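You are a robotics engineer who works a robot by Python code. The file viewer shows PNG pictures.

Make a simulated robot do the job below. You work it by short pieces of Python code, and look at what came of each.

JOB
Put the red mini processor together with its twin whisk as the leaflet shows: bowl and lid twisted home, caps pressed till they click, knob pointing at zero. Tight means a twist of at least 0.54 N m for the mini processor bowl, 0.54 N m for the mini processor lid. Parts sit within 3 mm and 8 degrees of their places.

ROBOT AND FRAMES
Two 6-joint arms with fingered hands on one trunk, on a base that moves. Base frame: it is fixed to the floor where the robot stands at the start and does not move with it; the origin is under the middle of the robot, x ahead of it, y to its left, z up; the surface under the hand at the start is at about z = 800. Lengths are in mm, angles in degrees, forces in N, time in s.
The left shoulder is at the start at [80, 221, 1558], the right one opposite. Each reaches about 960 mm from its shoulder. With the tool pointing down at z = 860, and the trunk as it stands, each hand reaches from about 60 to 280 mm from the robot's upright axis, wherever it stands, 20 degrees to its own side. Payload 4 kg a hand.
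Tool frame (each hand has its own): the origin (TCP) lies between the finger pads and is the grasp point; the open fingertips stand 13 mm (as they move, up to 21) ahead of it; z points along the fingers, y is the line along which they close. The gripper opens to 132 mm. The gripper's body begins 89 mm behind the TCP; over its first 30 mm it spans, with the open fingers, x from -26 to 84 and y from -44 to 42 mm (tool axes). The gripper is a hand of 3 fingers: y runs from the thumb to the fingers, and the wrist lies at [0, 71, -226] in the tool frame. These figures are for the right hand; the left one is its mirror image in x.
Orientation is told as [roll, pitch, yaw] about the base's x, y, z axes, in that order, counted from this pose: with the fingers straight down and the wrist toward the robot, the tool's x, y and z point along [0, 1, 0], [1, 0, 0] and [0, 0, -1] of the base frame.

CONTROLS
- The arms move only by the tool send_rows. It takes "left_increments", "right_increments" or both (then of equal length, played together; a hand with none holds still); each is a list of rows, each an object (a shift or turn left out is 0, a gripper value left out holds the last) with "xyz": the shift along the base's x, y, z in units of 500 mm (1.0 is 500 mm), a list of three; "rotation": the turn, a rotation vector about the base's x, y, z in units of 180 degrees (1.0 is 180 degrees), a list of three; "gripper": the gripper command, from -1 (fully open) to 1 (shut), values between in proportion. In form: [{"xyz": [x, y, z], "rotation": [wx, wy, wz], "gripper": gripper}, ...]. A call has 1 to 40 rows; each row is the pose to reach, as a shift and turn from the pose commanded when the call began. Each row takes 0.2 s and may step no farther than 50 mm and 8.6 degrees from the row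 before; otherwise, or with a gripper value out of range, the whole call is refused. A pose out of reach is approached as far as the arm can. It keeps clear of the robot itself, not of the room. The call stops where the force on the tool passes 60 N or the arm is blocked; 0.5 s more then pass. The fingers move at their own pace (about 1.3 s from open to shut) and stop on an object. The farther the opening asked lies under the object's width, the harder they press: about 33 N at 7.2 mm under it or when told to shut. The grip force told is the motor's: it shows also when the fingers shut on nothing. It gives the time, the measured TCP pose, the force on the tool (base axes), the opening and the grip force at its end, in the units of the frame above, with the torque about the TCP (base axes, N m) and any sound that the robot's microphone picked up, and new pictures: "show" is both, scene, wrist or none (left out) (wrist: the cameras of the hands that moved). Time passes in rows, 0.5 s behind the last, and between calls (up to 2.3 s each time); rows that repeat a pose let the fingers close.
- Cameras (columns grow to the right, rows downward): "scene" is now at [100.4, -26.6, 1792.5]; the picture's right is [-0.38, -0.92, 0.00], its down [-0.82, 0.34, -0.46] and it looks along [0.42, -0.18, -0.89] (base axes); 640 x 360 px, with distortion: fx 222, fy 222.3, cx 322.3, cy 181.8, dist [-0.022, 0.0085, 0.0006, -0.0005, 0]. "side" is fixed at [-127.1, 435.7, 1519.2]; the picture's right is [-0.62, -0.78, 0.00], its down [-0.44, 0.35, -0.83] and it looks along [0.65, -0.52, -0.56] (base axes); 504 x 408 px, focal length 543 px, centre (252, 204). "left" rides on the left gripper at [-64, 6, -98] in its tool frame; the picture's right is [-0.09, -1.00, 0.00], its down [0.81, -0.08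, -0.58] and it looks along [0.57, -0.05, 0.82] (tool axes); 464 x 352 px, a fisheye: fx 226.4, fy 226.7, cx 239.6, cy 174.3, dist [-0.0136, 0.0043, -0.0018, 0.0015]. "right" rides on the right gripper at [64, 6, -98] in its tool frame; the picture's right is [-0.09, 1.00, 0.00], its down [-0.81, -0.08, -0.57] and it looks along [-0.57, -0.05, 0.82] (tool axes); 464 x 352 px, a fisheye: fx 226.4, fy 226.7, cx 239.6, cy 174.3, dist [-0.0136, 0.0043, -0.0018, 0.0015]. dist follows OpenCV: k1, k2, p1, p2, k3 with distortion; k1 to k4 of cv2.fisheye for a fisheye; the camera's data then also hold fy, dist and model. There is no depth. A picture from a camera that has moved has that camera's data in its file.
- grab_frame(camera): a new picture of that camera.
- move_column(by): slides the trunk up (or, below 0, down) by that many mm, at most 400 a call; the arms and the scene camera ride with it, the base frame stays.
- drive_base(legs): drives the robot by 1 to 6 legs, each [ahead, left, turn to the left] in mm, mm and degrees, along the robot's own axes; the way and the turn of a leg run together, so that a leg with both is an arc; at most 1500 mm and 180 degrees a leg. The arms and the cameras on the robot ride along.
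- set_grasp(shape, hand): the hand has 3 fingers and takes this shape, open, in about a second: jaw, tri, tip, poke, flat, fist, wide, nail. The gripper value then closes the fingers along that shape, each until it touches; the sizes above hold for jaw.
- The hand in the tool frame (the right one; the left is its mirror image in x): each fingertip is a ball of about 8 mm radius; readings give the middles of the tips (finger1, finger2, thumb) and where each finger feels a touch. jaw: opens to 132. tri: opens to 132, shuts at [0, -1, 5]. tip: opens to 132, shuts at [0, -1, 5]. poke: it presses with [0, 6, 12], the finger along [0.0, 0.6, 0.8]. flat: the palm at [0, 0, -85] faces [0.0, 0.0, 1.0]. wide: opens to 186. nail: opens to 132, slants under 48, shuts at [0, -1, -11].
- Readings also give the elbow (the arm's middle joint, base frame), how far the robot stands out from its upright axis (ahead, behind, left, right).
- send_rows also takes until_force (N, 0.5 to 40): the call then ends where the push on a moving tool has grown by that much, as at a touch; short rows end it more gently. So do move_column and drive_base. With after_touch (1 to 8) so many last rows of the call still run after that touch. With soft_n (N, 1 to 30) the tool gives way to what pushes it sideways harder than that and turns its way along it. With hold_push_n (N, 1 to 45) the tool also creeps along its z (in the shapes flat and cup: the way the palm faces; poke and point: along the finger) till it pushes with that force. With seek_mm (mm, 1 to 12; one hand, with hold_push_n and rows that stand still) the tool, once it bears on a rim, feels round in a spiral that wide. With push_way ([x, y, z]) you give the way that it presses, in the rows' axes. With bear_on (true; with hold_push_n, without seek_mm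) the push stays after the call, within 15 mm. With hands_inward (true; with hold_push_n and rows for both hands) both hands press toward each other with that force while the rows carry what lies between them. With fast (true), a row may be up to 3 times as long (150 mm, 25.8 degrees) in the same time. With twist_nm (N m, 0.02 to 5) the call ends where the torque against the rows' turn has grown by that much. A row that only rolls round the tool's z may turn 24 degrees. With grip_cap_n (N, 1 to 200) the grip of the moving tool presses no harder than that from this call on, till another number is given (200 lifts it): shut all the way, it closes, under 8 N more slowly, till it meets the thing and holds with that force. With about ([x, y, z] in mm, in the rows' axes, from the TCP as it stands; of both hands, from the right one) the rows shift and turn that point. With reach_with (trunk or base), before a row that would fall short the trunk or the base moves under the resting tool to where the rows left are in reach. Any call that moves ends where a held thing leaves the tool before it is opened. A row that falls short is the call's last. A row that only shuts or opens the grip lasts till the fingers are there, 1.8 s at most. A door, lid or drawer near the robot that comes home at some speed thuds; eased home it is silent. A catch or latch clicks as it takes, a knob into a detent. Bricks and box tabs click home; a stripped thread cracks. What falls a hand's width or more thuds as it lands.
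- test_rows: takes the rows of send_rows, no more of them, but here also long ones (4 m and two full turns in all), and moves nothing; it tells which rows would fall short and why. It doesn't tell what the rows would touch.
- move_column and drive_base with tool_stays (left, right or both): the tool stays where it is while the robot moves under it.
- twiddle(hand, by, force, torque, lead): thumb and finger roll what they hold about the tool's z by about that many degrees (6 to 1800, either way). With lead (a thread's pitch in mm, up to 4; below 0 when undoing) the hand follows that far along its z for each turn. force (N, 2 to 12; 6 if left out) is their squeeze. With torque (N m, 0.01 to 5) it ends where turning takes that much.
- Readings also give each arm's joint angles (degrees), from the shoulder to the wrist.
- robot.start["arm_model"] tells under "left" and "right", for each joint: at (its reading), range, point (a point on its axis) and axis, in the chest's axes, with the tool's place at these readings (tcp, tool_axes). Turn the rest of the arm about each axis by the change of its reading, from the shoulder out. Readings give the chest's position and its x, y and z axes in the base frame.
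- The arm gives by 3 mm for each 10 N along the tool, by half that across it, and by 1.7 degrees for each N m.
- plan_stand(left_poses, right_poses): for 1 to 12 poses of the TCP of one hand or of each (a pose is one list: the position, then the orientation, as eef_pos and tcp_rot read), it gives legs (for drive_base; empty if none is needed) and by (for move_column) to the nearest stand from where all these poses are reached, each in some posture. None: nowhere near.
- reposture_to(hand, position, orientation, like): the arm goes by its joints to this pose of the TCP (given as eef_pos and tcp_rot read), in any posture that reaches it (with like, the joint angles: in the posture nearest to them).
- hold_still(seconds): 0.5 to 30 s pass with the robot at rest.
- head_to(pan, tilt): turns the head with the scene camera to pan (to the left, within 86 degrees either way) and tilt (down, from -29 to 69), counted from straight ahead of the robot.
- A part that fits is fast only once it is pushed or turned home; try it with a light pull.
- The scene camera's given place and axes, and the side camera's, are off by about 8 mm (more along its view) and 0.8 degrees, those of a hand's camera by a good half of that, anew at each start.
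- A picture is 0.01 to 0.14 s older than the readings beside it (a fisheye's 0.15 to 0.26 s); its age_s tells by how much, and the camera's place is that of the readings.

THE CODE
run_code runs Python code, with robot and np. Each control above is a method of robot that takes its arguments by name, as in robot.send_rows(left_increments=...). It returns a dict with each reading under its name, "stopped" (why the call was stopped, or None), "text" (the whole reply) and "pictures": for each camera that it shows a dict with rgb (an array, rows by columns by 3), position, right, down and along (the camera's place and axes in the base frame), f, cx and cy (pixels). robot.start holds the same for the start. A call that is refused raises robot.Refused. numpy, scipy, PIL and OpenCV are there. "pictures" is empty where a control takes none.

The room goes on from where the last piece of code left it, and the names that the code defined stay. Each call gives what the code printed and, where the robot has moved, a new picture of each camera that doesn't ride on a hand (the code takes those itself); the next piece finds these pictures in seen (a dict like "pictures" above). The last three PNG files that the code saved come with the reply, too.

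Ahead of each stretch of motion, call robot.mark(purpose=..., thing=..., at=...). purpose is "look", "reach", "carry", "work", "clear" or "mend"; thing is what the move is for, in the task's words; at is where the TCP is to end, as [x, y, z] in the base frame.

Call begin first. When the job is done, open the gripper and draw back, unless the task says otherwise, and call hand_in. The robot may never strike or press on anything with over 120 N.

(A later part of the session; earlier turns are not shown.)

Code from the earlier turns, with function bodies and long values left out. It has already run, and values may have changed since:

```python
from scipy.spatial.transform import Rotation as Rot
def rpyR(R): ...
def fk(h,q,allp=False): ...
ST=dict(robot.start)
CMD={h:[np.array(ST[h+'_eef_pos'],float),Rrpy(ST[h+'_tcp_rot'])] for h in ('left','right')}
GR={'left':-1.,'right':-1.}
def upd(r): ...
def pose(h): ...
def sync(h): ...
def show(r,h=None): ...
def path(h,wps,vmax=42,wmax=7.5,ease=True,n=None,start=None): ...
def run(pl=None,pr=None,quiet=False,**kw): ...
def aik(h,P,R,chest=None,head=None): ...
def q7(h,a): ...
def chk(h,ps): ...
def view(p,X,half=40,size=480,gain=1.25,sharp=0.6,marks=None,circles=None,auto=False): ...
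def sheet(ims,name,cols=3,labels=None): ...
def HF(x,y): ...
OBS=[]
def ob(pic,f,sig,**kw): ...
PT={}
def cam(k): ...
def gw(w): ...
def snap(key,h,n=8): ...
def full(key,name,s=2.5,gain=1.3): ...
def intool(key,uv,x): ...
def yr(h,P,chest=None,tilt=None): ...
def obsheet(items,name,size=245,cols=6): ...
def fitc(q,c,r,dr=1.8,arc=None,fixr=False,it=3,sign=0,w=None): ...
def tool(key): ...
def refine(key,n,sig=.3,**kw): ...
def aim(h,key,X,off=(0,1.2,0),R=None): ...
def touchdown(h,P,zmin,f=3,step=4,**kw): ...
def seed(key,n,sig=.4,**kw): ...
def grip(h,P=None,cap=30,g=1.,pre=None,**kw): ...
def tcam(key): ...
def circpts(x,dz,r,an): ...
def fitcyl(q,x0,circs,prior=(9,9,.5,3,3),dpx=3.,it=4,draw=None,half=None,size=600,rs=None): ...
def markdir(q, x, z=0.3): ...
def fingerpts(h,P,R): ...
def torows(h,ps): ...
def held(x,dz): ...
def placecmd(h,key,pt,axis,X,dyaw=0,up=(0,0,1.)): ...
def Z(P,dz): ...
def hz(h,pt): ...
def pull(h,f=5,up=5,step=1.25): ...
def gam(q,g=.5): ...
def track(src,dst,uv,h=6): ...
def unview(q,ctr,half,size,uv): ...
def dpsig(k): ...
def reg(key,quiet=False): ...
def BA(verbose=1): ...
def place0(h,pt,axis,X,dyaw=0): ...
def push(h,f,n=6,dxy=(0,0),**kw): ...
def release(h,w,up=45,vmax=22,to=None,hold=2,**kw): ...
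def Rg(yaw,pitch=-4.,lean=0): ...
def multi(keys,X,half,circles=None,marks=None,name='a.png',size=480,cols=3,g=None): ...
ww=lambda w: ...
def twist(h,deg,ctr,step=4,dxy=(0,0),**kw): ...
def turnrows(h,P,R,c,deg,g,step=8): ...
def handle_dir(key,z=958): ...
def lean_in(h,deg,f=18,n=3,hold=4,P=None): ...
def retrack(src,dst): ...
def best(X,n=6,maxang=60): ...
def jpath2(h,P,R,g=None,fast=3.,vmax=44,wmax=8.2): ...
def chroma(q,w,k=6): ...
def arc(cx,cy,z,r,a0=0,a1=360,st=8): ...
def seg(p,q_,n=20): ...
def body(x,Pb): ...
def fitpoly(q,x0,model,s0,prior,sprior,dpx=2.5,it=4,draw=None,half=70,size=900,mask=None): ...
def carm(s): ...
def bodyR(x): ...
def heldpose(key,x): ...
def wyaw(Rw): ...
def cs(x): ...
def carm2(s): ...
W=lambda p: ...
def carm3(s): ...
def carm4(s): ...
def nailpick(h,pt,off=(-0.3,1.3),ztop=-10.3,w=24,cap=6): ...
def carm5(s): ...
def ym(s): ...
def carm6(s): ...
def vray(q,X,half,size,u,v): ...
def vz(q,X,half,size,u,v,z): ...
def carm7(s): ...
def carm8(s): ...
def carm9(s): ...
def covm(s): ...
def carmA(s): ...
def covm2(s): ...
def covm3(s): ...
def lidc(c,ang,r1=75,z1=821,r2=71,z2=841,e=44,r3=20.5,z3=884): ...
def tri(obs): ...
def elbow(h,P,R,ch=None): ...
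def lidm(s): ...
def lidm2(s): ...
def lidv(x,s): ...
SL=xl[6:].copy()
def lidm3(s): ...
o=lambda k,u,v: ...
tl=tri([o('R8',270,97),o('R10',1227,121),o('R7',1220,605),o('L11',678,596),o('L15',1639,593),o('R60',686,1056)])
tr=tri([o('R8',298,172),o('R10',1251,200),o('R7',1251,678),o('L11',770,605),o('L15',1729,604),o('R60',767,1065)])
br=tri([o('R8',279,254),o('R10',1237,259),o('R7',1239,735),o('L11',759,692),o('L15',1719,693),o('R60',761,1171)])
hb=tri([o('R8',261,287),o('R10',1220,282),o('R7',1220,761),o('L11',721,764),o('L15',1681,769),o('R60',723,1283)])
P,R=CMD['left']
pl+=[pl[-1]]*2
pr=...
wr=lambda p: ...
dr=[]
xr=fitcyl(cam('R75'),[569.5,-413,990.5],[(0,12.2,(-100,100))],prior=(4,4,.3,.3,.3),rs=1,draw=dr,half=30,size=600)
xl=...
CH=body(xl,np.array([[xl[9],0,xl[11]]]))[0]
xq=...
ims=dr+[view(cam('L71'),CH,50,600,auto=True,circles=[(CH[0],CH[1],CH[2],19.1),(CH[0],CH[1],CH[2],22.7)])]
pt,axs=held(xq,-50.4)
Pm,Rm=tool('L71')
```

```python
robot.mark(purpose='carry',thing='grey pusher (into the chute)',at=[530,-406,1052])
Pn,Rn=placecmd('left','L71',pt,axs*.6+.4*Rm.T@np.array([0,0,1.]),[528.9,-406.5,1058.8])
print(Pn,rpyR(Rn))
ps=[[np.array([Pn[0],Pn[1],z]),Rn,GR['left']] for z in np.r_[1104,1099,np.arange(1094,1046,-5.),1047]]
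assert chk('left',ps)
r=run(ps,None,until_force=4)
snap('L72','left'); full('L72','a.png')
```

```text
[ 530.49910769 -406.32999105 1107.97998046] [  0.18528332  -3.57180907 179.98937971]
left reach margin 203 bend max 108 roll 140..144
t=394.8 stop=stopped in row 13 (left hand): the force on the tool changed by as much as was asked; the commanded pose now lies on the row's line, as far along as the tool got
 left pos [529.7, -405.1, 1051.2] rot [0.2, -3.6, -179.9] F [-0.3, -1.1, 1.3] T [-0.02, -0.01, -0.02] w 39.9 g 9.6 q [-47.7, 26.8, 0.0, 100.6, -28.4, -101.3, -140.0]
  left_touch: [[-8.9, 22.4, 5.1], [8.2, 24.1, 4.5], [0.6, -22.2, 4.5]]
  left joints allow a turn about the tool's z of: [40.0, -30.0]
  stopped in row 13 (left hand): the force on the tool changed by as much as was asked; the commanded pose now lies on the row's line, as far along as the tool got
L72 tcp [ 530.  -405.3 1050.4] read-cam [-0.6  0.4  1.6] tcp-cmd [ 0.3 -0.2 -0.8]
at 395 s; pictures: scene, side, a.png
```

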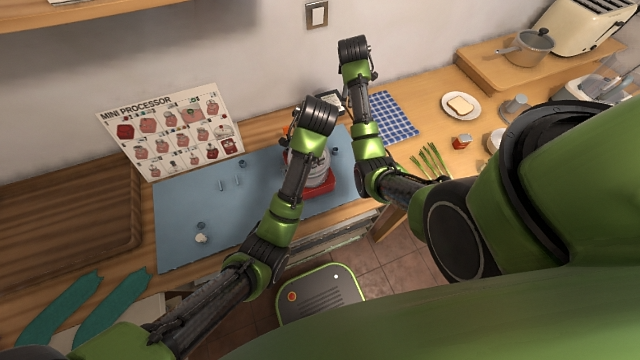

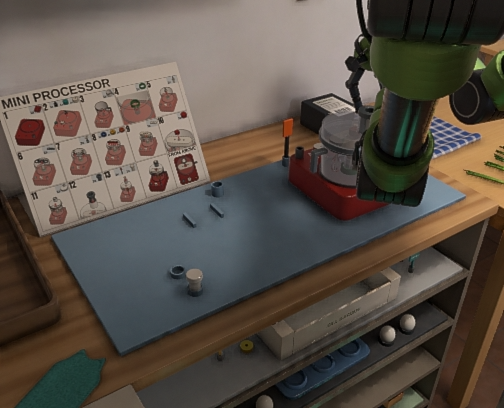

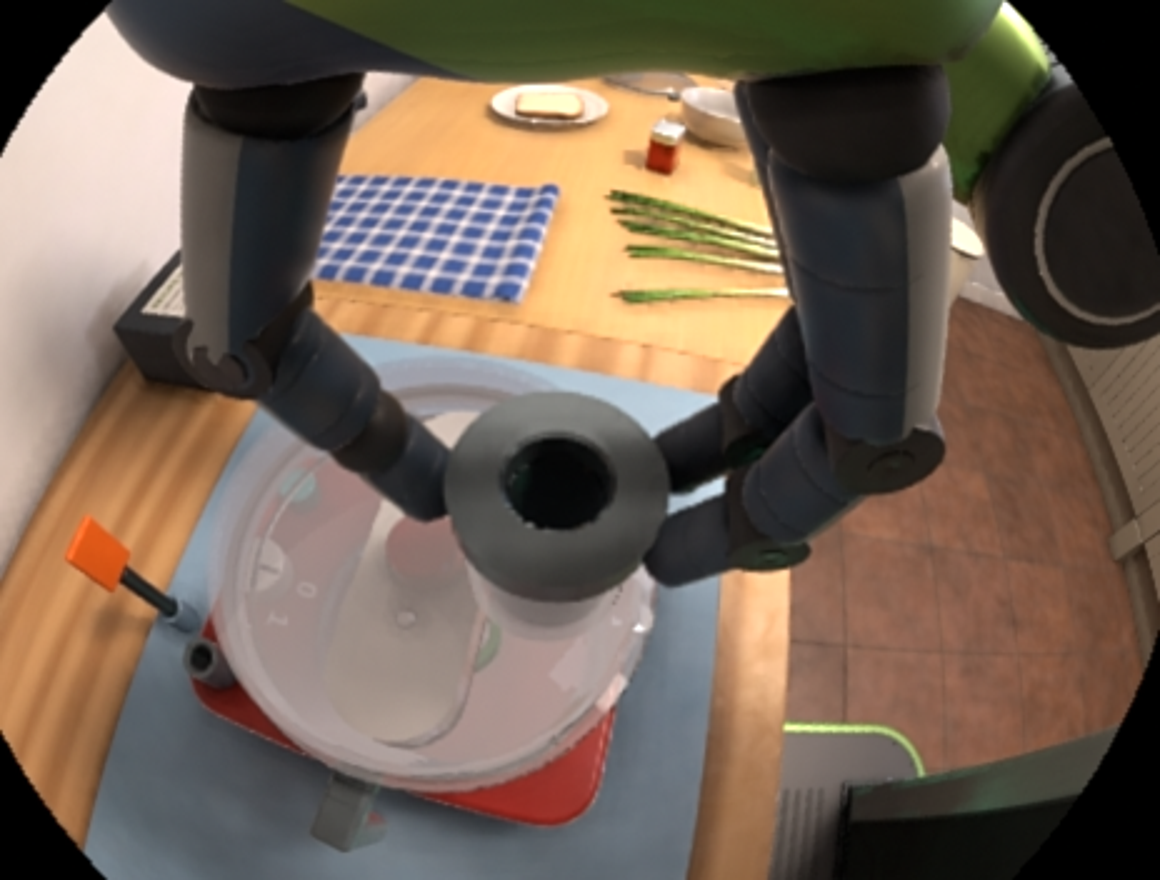

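```python
print(robot.start['arm_model']['right'])
def armpts(h,P,R):
    a,m=aik(h,P,R); q=q7(h,a)
    M=robot.start['arm_model'][h]; J=M['joints'] if 'joints' in M else M
    return a,q
print(armpts('right',np.array([772,-402,925.]),Rg(172,-3)))
```

```text
{'at': [0.0, 38.65, 0.0, 37.54, 0.0, -116.04, 0.0], 'range': [[-107.0, 107.0], [-66.0, 124.0], [0.0, 0.0], [2.0, 147.0], [-164.0, 164.0], [-115.0, 115.0], [-172.0, 172.0]], 'point': [[73.5, -220.4, 104.1], [73.9, -220.4, 0.5], [144.5, -220.4, -87.1], [338.8, -220.5, -267.6], [436.3, -220.5, -330.2], [662.4, -220.5, -384.9], [617.7, -220.6, -438.8]], 'axis': [[0.0039, -0.0003, -1.0], [0.0, -1.0, 0.0003], [0.0, 0.0, 0.0], [0.0, -1.0, 0.0003], [0.972, -0.0001, -0.2349], [0.0, -1.0, 0.0004], [-0.6378, -0.0002, -0.7702]], 'slides': [False, False, False, False, False, False, False], 'tcp': [593.1, -220.6, -610.9], 'tool_axes': [[0.0, 1.0, -0.0004], [1.0, 0.0, 0.0066], [0.0066, -0.0004, -1.0]]}
(array([  10.55766246,  -49.80009219,   53.60918036,   -9.26663536,   64.27413321, -164.72291782]), array([ -10.55766246,   34.19990781,    0.        ,   65.70918036,   -9.26663536,  -64.27413321, -164.72291782]))
at 395 s; pictures: none, as the robot has not moved
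```

```python
def clear(h,P,R,X):
    a,m=aik(h,np.array(P,float),R); q=q7(h,a); _,_,pts=fk(h,q,True)
    ch=np.array(ST['chest position'])+[3,0,-2.]; Rc=Rot.from_euler('z',ST['robot x, y, heading'][2],degrees=True).as_matrix()
    pts=[ch+Rc@p for p in pts]; o=[]
    for A,B in [(pts[3],pts[4]),(pts[4],pts[5]),(pts[3],pts[5])]:
        t=np.clip((np.array(X)-A)@(B-A)/((B-A)@(B-A)),0,1); o.append(np.linalg.norm(A+t*(B-A)-X))
    return np.round(o),np.round(pts[3]),np.round(pts[4]),np.round(pts[5]),q.round(0)
for P,y in [((772,-402,925),172),((772,-402,985),172),((691,-368,998),172),((691,-368,1030),172)]:
    print(P,clear('right',P,Rg(y,-3),(529,-406,1053)))
view(cam('D19'),[400,-425,1100],260,900,auto=True).save('a.png')
```

```text
(772, -402, 925) (array([75., 67., 89.]), array([ 372., -429., 1131.]), array([ 486., -417., 1113.]), array([ 714., -393., 1154.]), array([ -11.,   34.,    0.,   66.,   -9.,  -64., -165.]))
(772, -402, 985) (array([ 92.,  92., 116.]), array([ 380., -428., 1138.]), array([ 495., -416., 1138.]), array([ 714., -393., 1214.]), array([ -11.,   36.,    0.,   73.,   -9.,  -73., -166.]))
(691, -368, 998) (array([115., 103., 121.]), array([ 320., -419., 1096.]), array([ 433., -397., 1115.]), array([ 633., -359., 1227.]), array([ -15.,   25.,    0.,   94.,  -11.,  -83., -164.]))
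(691, -368, 1030) (array([117., 114., 136.]), array([ 332., -417., 1103.]), array([ 442., -396., 1131.]), array([ 633., -359., 1259.]), array([ -15.,   27.,    0.,   96.,  -11.,  -88., -164.]))
at 395 s; pictures: a.png
```

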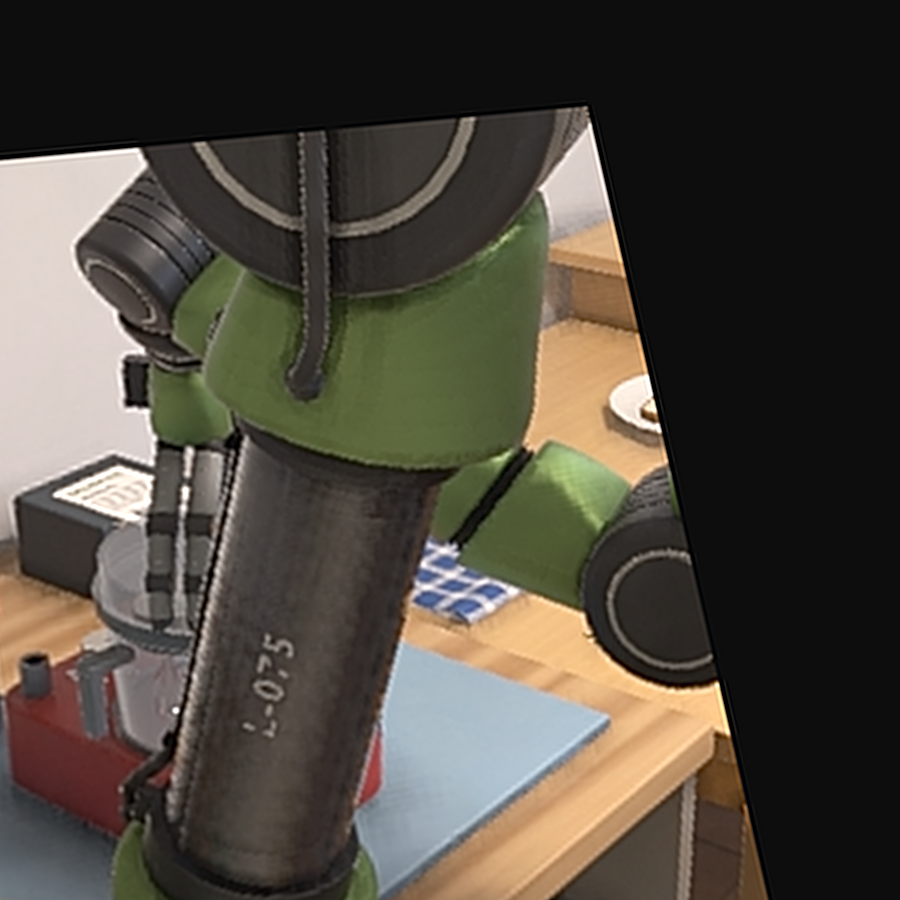

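```python
keep=list(ST['chest position'])
for dz in (0,50,70,90):
    ST['chest position']=[keep[0],keep[1],keep[2]+dz]
    print(dz,clear('right',(772,-402,928),Rg(172,-3),(515,-406,1053)),aik('right',np.array([772,-402,928.]),Rg(172,-3))[1].round())
    print('   ',yr('right',(772,-402,928)),'|',yr('right',(691,-368,1030)),'|',yr('left',(521,46,852)),'|',yr('left',(529,-406,1115)))
ST['chest position']=keep; print(keep)
```

```text
0 (array([69., 66., 89.]), array([ 372., -429., 1131.]), array([ 486., -417., 1114.]), array([ 714., -393., 1157.]), array([ -11.,   34.,    0.,   66.,   -9.,  -65., -165.])) 79.0
     +81..177 -193..289 |  +101..178 -199..276 |  +88..182 -197..291 |  +68..120 -146..197
50 (array([101.,  96., 118.]), array([ 372., -429., 1181.]), array([ 483., -418., 1148.]), array([ 714., -394., 1157.]), array([ -11.,   34.,    0.,   58.,  -10.,  -57., -163.])) 57.0
     +99..177 -192..270 |  +91..179 -198..286 |  +76..183 -196..303 |  +57..121 -144..208
70 (array([115., 109., 130.]), array([ 375., -429., 1203.]), array([ 483., -418., 1163.]), array([ 714., -394., 1157.]), array([ -11.,   35.,    0.,   54.,  -10.,  -53., -162.])) 47.0
     +107..178 -192..262 |  +87..180 -198..290 |  +70..183 -196..309 |  +54..122 -144..212
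90 (array([130., 122., 142.]), array([ 379., -429., 1227.]), array([ 483., -418., 1179.]), array([ 714., -394., 1157.]), array([ -11.,   35.,    0.,   49.,  -11.,  -49., -161.])) 37.0
     +117..178 -191..253 |  +83..180 -198..295 |  +63..184 -196..316 |  +50..122 -144..216
[71.3, -228.5, 1420.6]
at 395 s; pictures: none, as the robot has not moved
```

```python
robot.mark(purpose='clear',thing='grey pusher',at=[530,-405,1101])
P,R=CMD['left']
r=run([[P,R,gw(58)]]*2,None,quiet=True)
r=upd(robot.move_column(by=50)); show(r,None)
for h in ('left','right'): print(h,CMD[h][0],pose(h)[0]); sync(h)
snap('L73','left'); snap('D22','side'); full('L73','a.png')
print(ST['chest position'])
```

```text
t=397.5 stop=None
 left pos [531.9, -406.1, 1099.6] rot [0.2, -3.7, -179.9] F [-0.2, 0.1, 0.4] T [-0.01, -0.02, 0.0] w 57.2 g 0.1 q [-47.7, 26.8, 0.0, 100.6, -28.4, -101.3, -140.1]
 right pos [705.3, -645.1, 1088.7] rot [-0.2, 0.0, 140.2] F [1.5, 0.0, 0.1] T [0.01, 0.01, 0.0] w 39.2 g 0.1 q [11.7, 30.8, 0.0, 90.9, -15.2, -84.2, -159.6]
left [ 529.7 -405.1 1051.2] [ 531.9 -406.1 1099.6]
right [ 705. -645. 1040.] [ 705.3 -645.1 1088.7]
L73 tcp [ 531.6 -405.  1099.4] read-cam [ 0.6 -2.2  0.5] tcp-cmd [-0.3  1.1 -0.2]
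[72.4, -228.1, 1470.1]
at 398 s; pictures: scene, side, a.png
```

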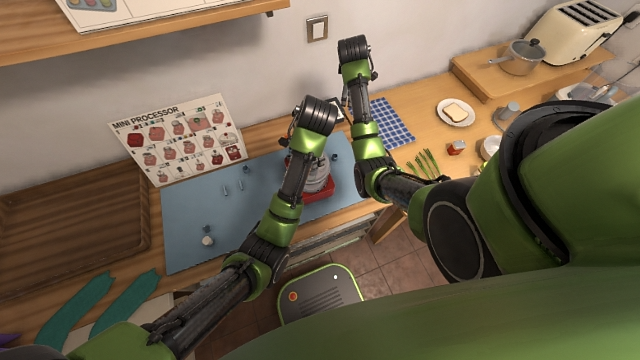

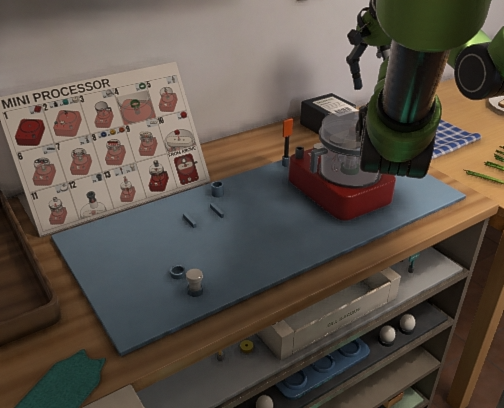

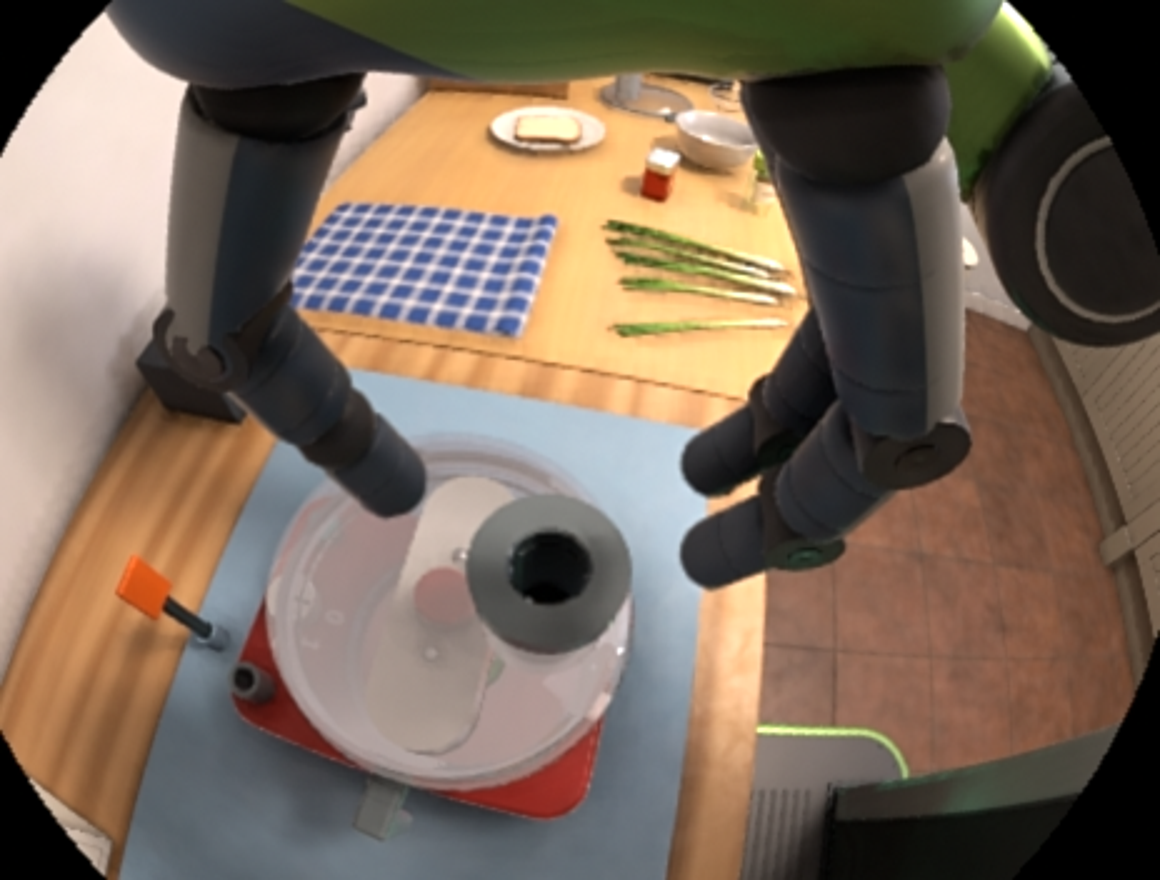

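```python
ob('L73',HF,.7,spTL=(118,592),spTR=(134,558),redP=(443,592),spH=(209,632))
reg('L73'); dr=[]
xg=fitcyl(cam('L73'),[529,-406.5,1052.8],[(0,23.9,(-100,100)),(0,12,(0,360))],prior=(4,4,1.5,1,1),rs=.2,draw=dr,half=40,size=500)
SK=[]
ob('L72',HF,.7,spTL=(66,557),spTR=(85,518),spH=(175,608)); reg('L72')
for k in ['L71','L72','L73']:
    SK.append(fitcyl(cam(k),[691.5,-368,905.8],[(0,9.6,(-100,100)),(0,6.3,(0,360))],prior=(4,4,.3,.3,.3),rs=.4,draw=dr,half=22,size=500))
ks=best([521,46,840],n=6,maxang=60); print(ks)
dr+=[view(cam(k),[521,46.2,835],40,500,auto=True) for k in ks[:4]]
sheet(dr,'a.png',4)
```

```text
L73 dp [-0.29  0.36  0.15  0.   -0.04 -0.05] {'spTL': (0.1, -0.7), 'spTR': (0.2, 1.6), 'redP': (-0.6, -1.0), 'spH': (0.5, 0.6)}
fit [ 529.88 -405.23 1052.19    0.05   -0.61] dr [ 0.11 -0.35] sd [0.1  0.43 0.98 0.74 0.76] cost/n 0.13
L72 dp [-0.03 -0.17  0.03 -0.   -0.01 -0.02] {'spTL': (-0.3, -0.6), 'spTR': (-0.3, 1.4), 'spH': (0.6, -0.3)}
fit [ 690.63 -368.5   905.77   -0.      0.03] dr [-1.97  0.28] sd [0.23 0.14 0.3  0.3  0.3 ] cost/n 0.18
fit [ 690.45 -369.05  905.76   -0.02    0.07] dr [-2.36  0.34] sd [0.24 0.12 0.3  0.3  0.3 ] cost/n 0.19
fit [ 691.1  -368.93  905.77   -0.01    0.02] dr [-2.03  0.24] sd [0.22 0.15 0.3  0.3  0.3 ] cost/n 0.19
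['L28', 'L27', 'L25', 'L26', 'L8', 'L7']
at 398 s; pictures: a.png
```

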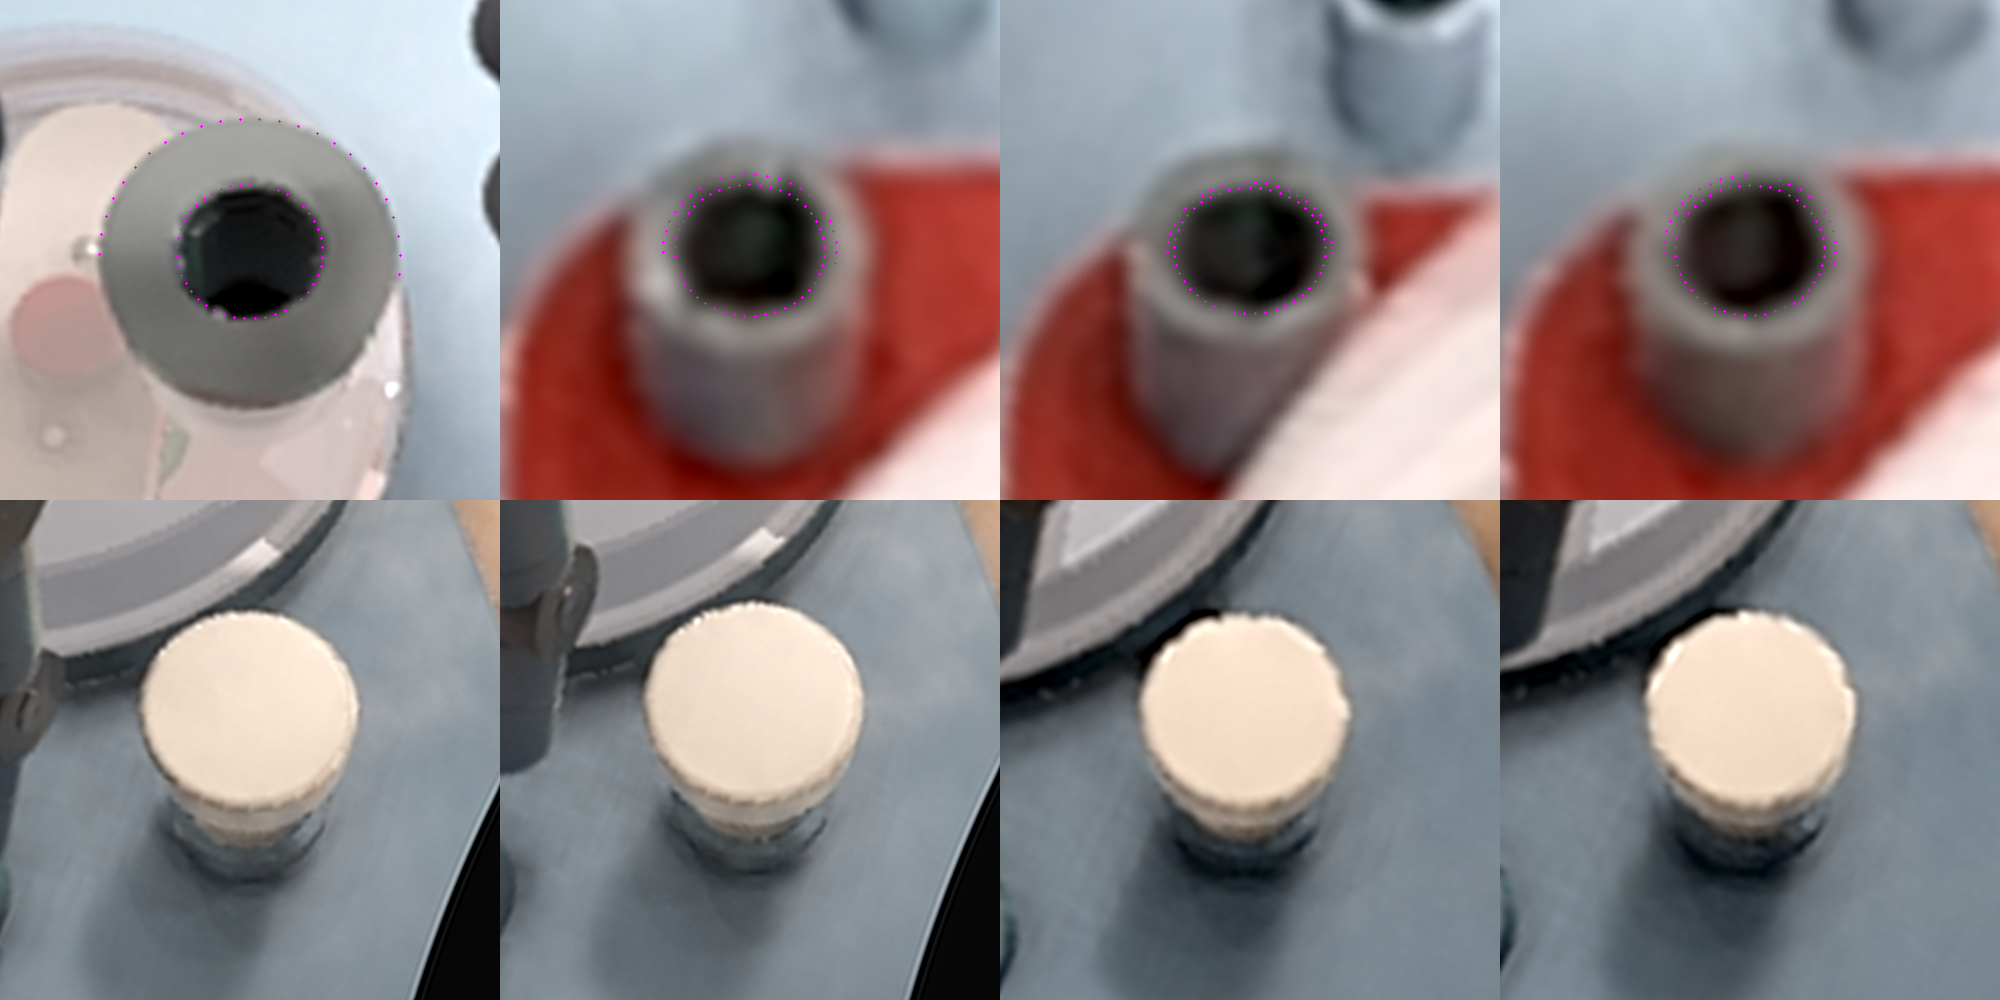

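```python
robot.mark(purpose='reach',thing='spatula (left hand: inner pusher)',at=[772,-402,966])
GP=np.array([xg[0],xg[1],xg[2]]); SOCK=np.array([691.3,-368.7,905.8])
pl=path('left',[((533,-300,1092),Rg(182,-3),None),((532,-150,1030),Rg(192,-3),gw(52)),((526,0,935),Rg(204,-3),gw(48)),((522.3,46.7,888),Rg(207,-3),gw(46))],vmax=42); pl+=[pl[-1]]*2
pr=path('right',[((742,-560,1060),Rg(150,-1),None),((768,-450,1005),Rg(166,-2.5),gw(32)),((772.5,-402,966),Rg(173.5,-3),gw(30))],vmax=32); 
pr=[[CMD['right'][0],CMD['right'][1],GR['right']]]*max(0,len(pl)-len(pr)-2)+pr+[pr[-1]]*2
assert chk('left',pl) and chk('right',pr)
print(len(pl),len(pr),min(np.linalg.norm(wr(a)-wr(b)) for a,b in zip(pl,pr)), min(clear('right',p[0],p[1],(520,-406,1053))[0].min() for p in pr))
r=run(pl,pr)
snap('L74','left'); snap('R77','right'); snap('D23','side'); snap('S27','scene')
full('L74','a.png'); full('R77','b.png')
```

```text
left reach margin 218 bend max 103 roll 142..158
right reach margin 75 bend max 84 roll -166..-159
16 16 277.2143326210442 111.0
t=401.7 stop=None
 left pos [520.6, 45.6, 888.3] rot [-0.3, -2.8, -153.1] F [0.3, 0.4, 0.6] T [0.0, 0.01, 0.02] w 46.9 g 0.1 q [9.6, -11.9, 0.0, 112.0, -14.4, -65.5, -156.6]
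 right pos [770.5, -400.6, 965.6] rot [0.1, -3.1, 173.4] F [0.4, -0.2, 0.4] T [0.01, 0.02, -0.02] w 31.4 g 0.0 q [-9.8, 33.4, 0.0, 65.8, -8.4, -63.0, -166.4]
  left_mean force: [-0.14, -0.01, -0.01]
  right_mean force: [-0.2, -0.12, -0.17]
  left joints allow a turn about the tool's z of: [10.0, -80.0]
  right joints allow a turn about the tool's z of: [80.0, 0.0]
L74 tcp [521.2  46.2 888.1] read-cam [-1.2 -1.1  0.5] tcp-cmd [-1.1 -0.5  0.1]
R77 tcp [ 771.3 -401.9  964.8] read-cam [-1.6  2.6  1.6] tcp-cmd [-1.2  0.1 -1.2]
at 402 s; pictures: scene, side, a.png, b.png
```

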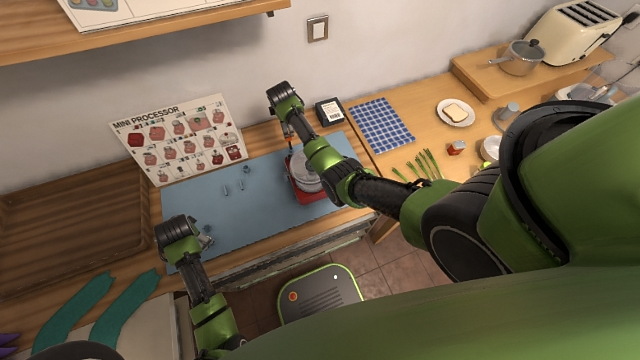

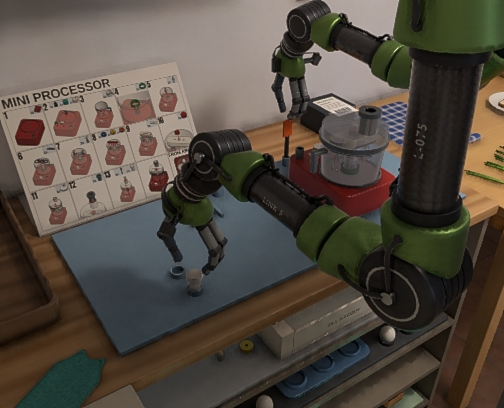

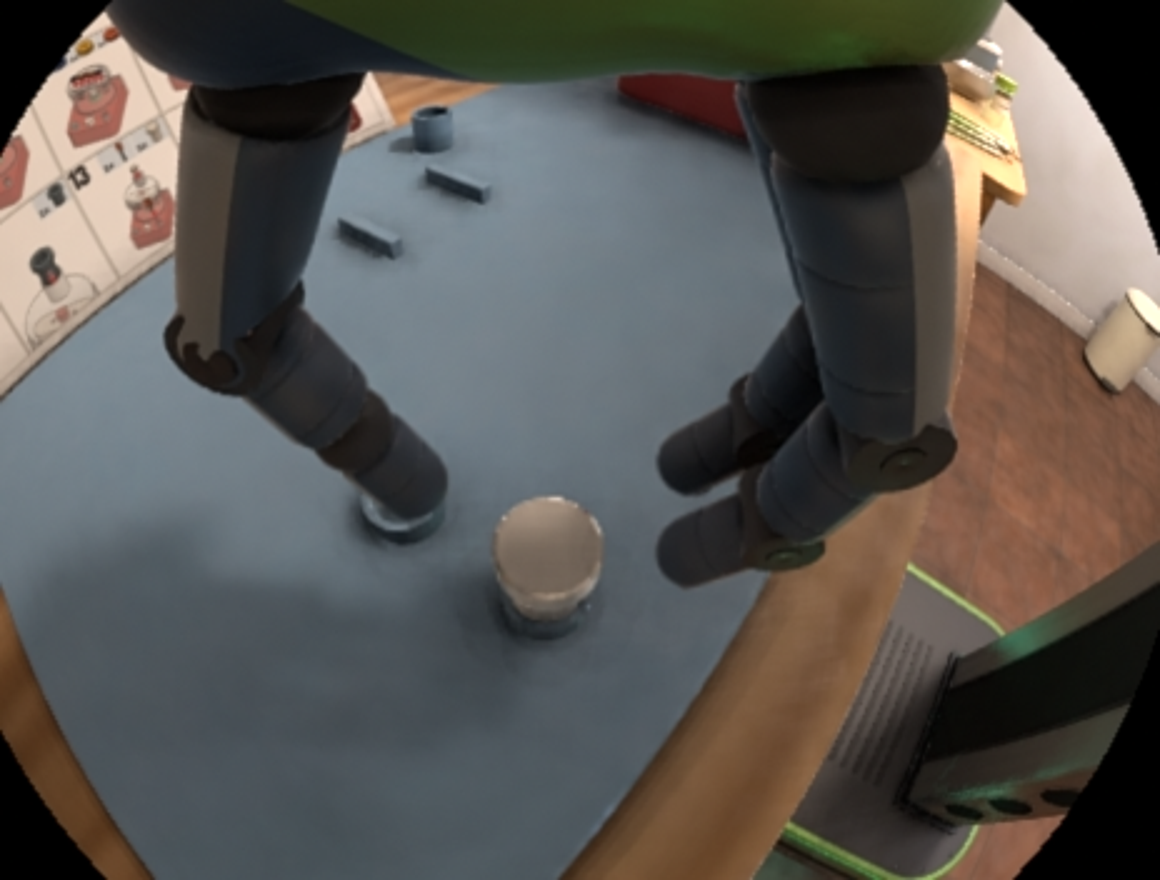

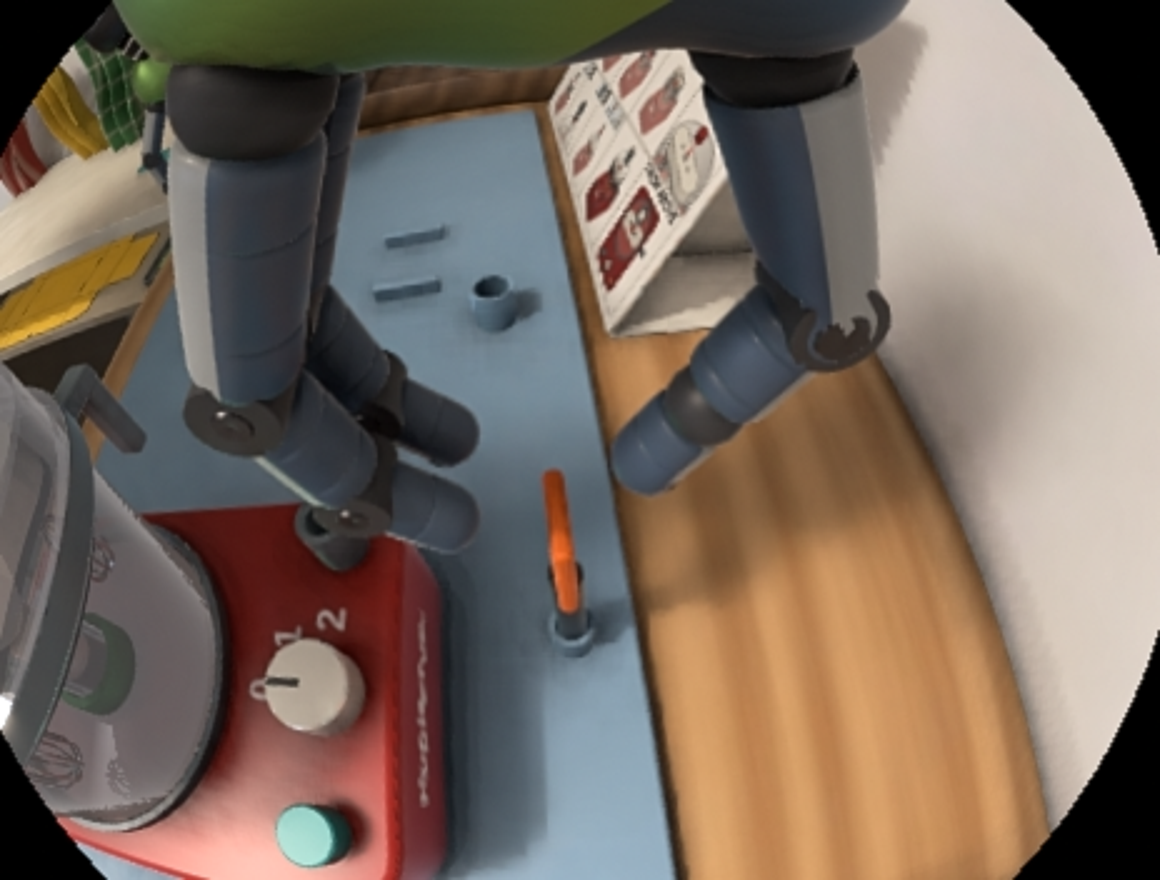

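```python
D=Rot.from_euler('z',-1.6,degrees=True).as_matrix()
for k in ['d0','d2','knobP','tealP']:
    if k+'_old' not in PT:
        PT[k+'_old']=PT[k].copy(); PT[k]=np.array([569.5,-412.9,0])+D@(PT[k]-np.array([569.9,-412,0]))
PT['sock_old']=PT['sock'].copy(); PT['sock2']=SOCK.copy()
# old observations keep their old points
for i,o_ in enumerate(OBS):
    if o_[1] in ['d0','d2','knobP','tealP'] : OBS[i]=(o_[0],o_[1]+'_old',o_[2],o_[3])
ob('R77',HF,.7,tealP=(306,837),d2=(332,620),knobP=(303,685),spH=(571,629))
reg('R77')
X=[772,-402,925]
im=view(cam('R77'),X,40,800,auto=True,marks=[tl,tr,br,hb]); 
dr=[]
xi=fitcyl(cam('L74'),[521,46.2,855.3],[(0,15,(-100,100))],prior=(4,4,.4,.3,.3),rs=.4,draw=dr,half=30,size=800)
ks=[k for k in best([521,46,840],n=40,maxang=65) if cam(k)['position'][2]<1000 and np.hypot(*(cam(k)['position'][:2]-[521,46]))>120]; print(ks)
sheet([im]+dr+[view(cam(k),[521,46.2,835],35,800,auto=True) for k in ks[:2]],'a.png',2)
```

```text
R77 dp [ 0.42  1.45 -0.35  0.05 -0.02 -0.05] {'tealP': (0.2, 0.3), 'd2': (0.1, 0.3), 'knobP': (-1.5, 0.3), 'spH': (0.6, -0.2)}
fit [521.42  45.75 855.27   0.01   0.01] dr [-0.29] sd [0.18 0.3  0.4  0.3  0.3 ] cost/n 0.08
['L8', 'L7', 'L10', 'L9', 'R71', 'L6', 'L69', 'L70', 'L55']
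at 402 s; pictures: a.png
```

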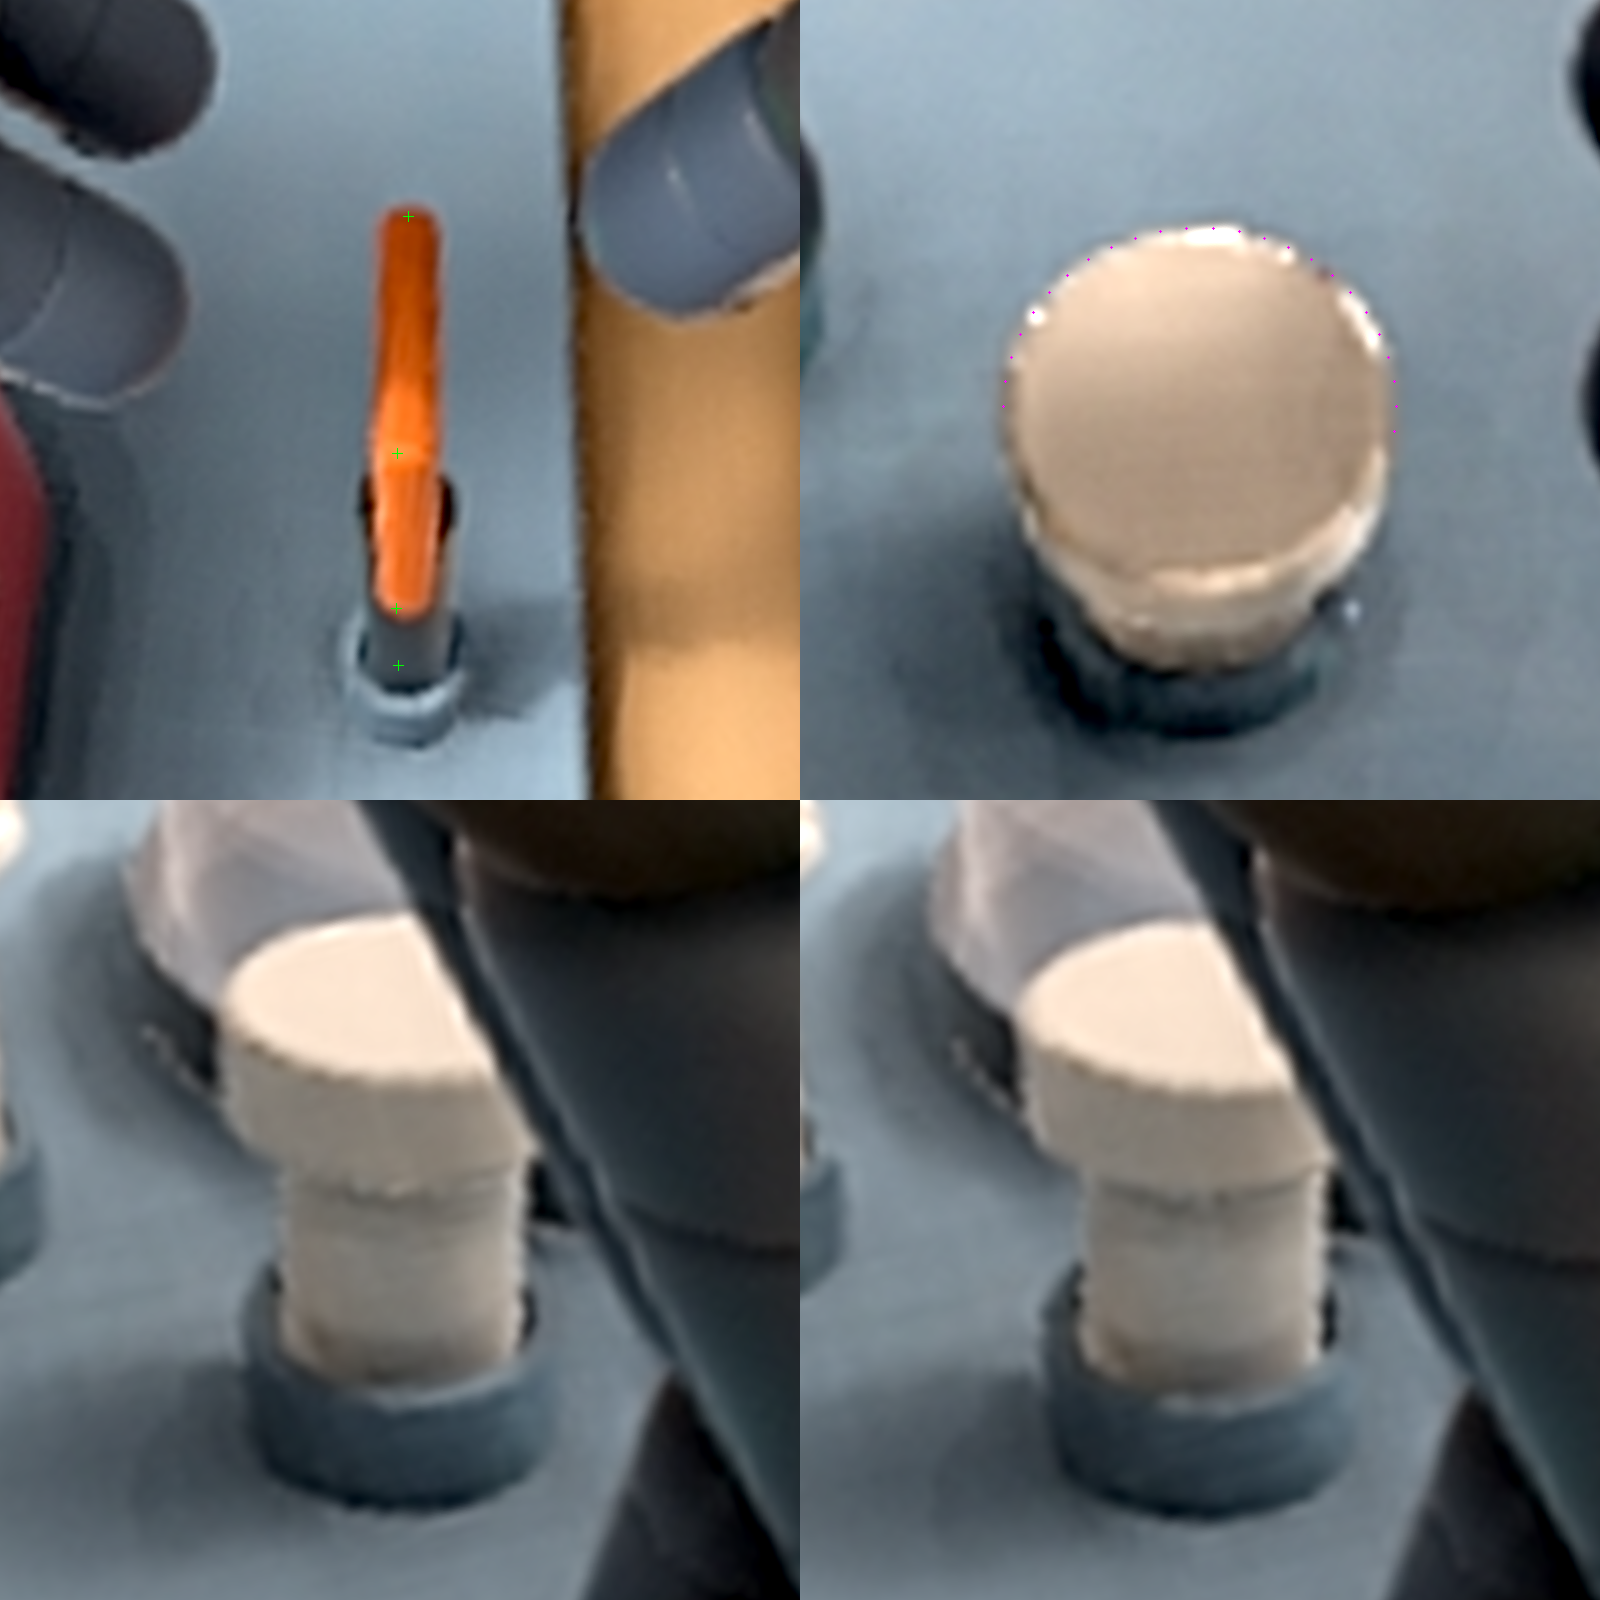

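```python
tR=aim('right','R77',[772.4,-401.8,932.0],off=(0,-0.5,0)); tL=aim('left','L74',[521.3,45.9,854.8],off=(0,1.6,0)); print(tR,tL)
pr=path('right',[(tR,None,gw(20))],vmax=14); pr+=[pr[-1]]*2
pl=path('left',[(tL,None,gw(40))],vmax=14); pl+=[pl[-1]]*2
assert chk('left',pl) and chk('right',pr)
r=run(pl,pr)
snap('L75','left'); snap('R78','right'); snap('D24','side')
dr=[]
xi2=fitcyl(tcam('L75'),[0,-1.5,0.5],[(0,14.8,(-100,100))],prior=(4,4,1.,.3,.3),rs=.1,draw=dr,half=40,size=800)
full('R78','b.png')
Pm,Rm=tool('R78')
dr.append(view(tcam('R78'),[0,0,0],40,800,auto=True,marks=[[13,.5,8],[-13,.5,8],[0,.5,8]]))
dr.append(view(cam('D24'),[772,-402,940],60,800,auto=True))
sheet(dr,'a.png',2); print(ST['right_fingertips'],ST['left_fingertips'])
```

```text
[ 772.60708115 -403.36127536  933.51355916] [523.8375984   47.16530859 854.65881264]
left reach margin 229 bend max 65 roll 156..157
right reach margin 60 bend max 62 roll -167..-166
t=403.1 stop=None
 left pos [521.5, 48.5, 855.4] rot [-0.3, -2.8, -153.1] F [-0.1, 0.1, 0.1] T [0.01, 0.0, -0.02] w 40.3 g 0.1 q [9.9, -11.7, 0.0, 106.2, -14.9, -60.1, -155.4]
 right pos [770.3, -404.1, 933.4] rot [0.1, -3.1, 173.3] F [-0.1, -0.2, 0.4] T [0.01, 0.01, -0.02] w 20.1 g 0.0 q [-9.6, 33.4, 0.0, 60.6, -8.7, -57.8, -165.7]
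  left_mean force: [-0.05, 0.06, -0.12]
  right_mean force: [0.3, -0.33, -0.02]
  left joints allow a turn about the tool's z of: [10.0, -90.0]
  right joints allow a turn about the tool's z of: [70.0, 0.0]
L75 tcp [521.8  48.1 854.6] read-cam [-0.7  0.8  1.7] tcp-cmd [-2.   1.  -0.1]
R78 tcp [ 770.9 -403.9  933.6] read-cam [-1.2 -0.5 -0.5] tcp-cmd [-1.7 -0.5  0.1]
fit [ 0.66 -1.06  0.44  0.02  0.01] dr [-0.01] sd [0.57 0.14 0.76 0.3  0.3 ] cost/n 0.08
[[11.8, 16.8, 4.5], [-11.9, 17.0, 4.7], [0.2, -19.1, 3.8]] [[-12.2, 28.1, 4.8], [12.3, 27.6, 5.0], [0.1, -28.9, 3.6]]
at 403 s; pictures: scene, side, b.png, a.png
```

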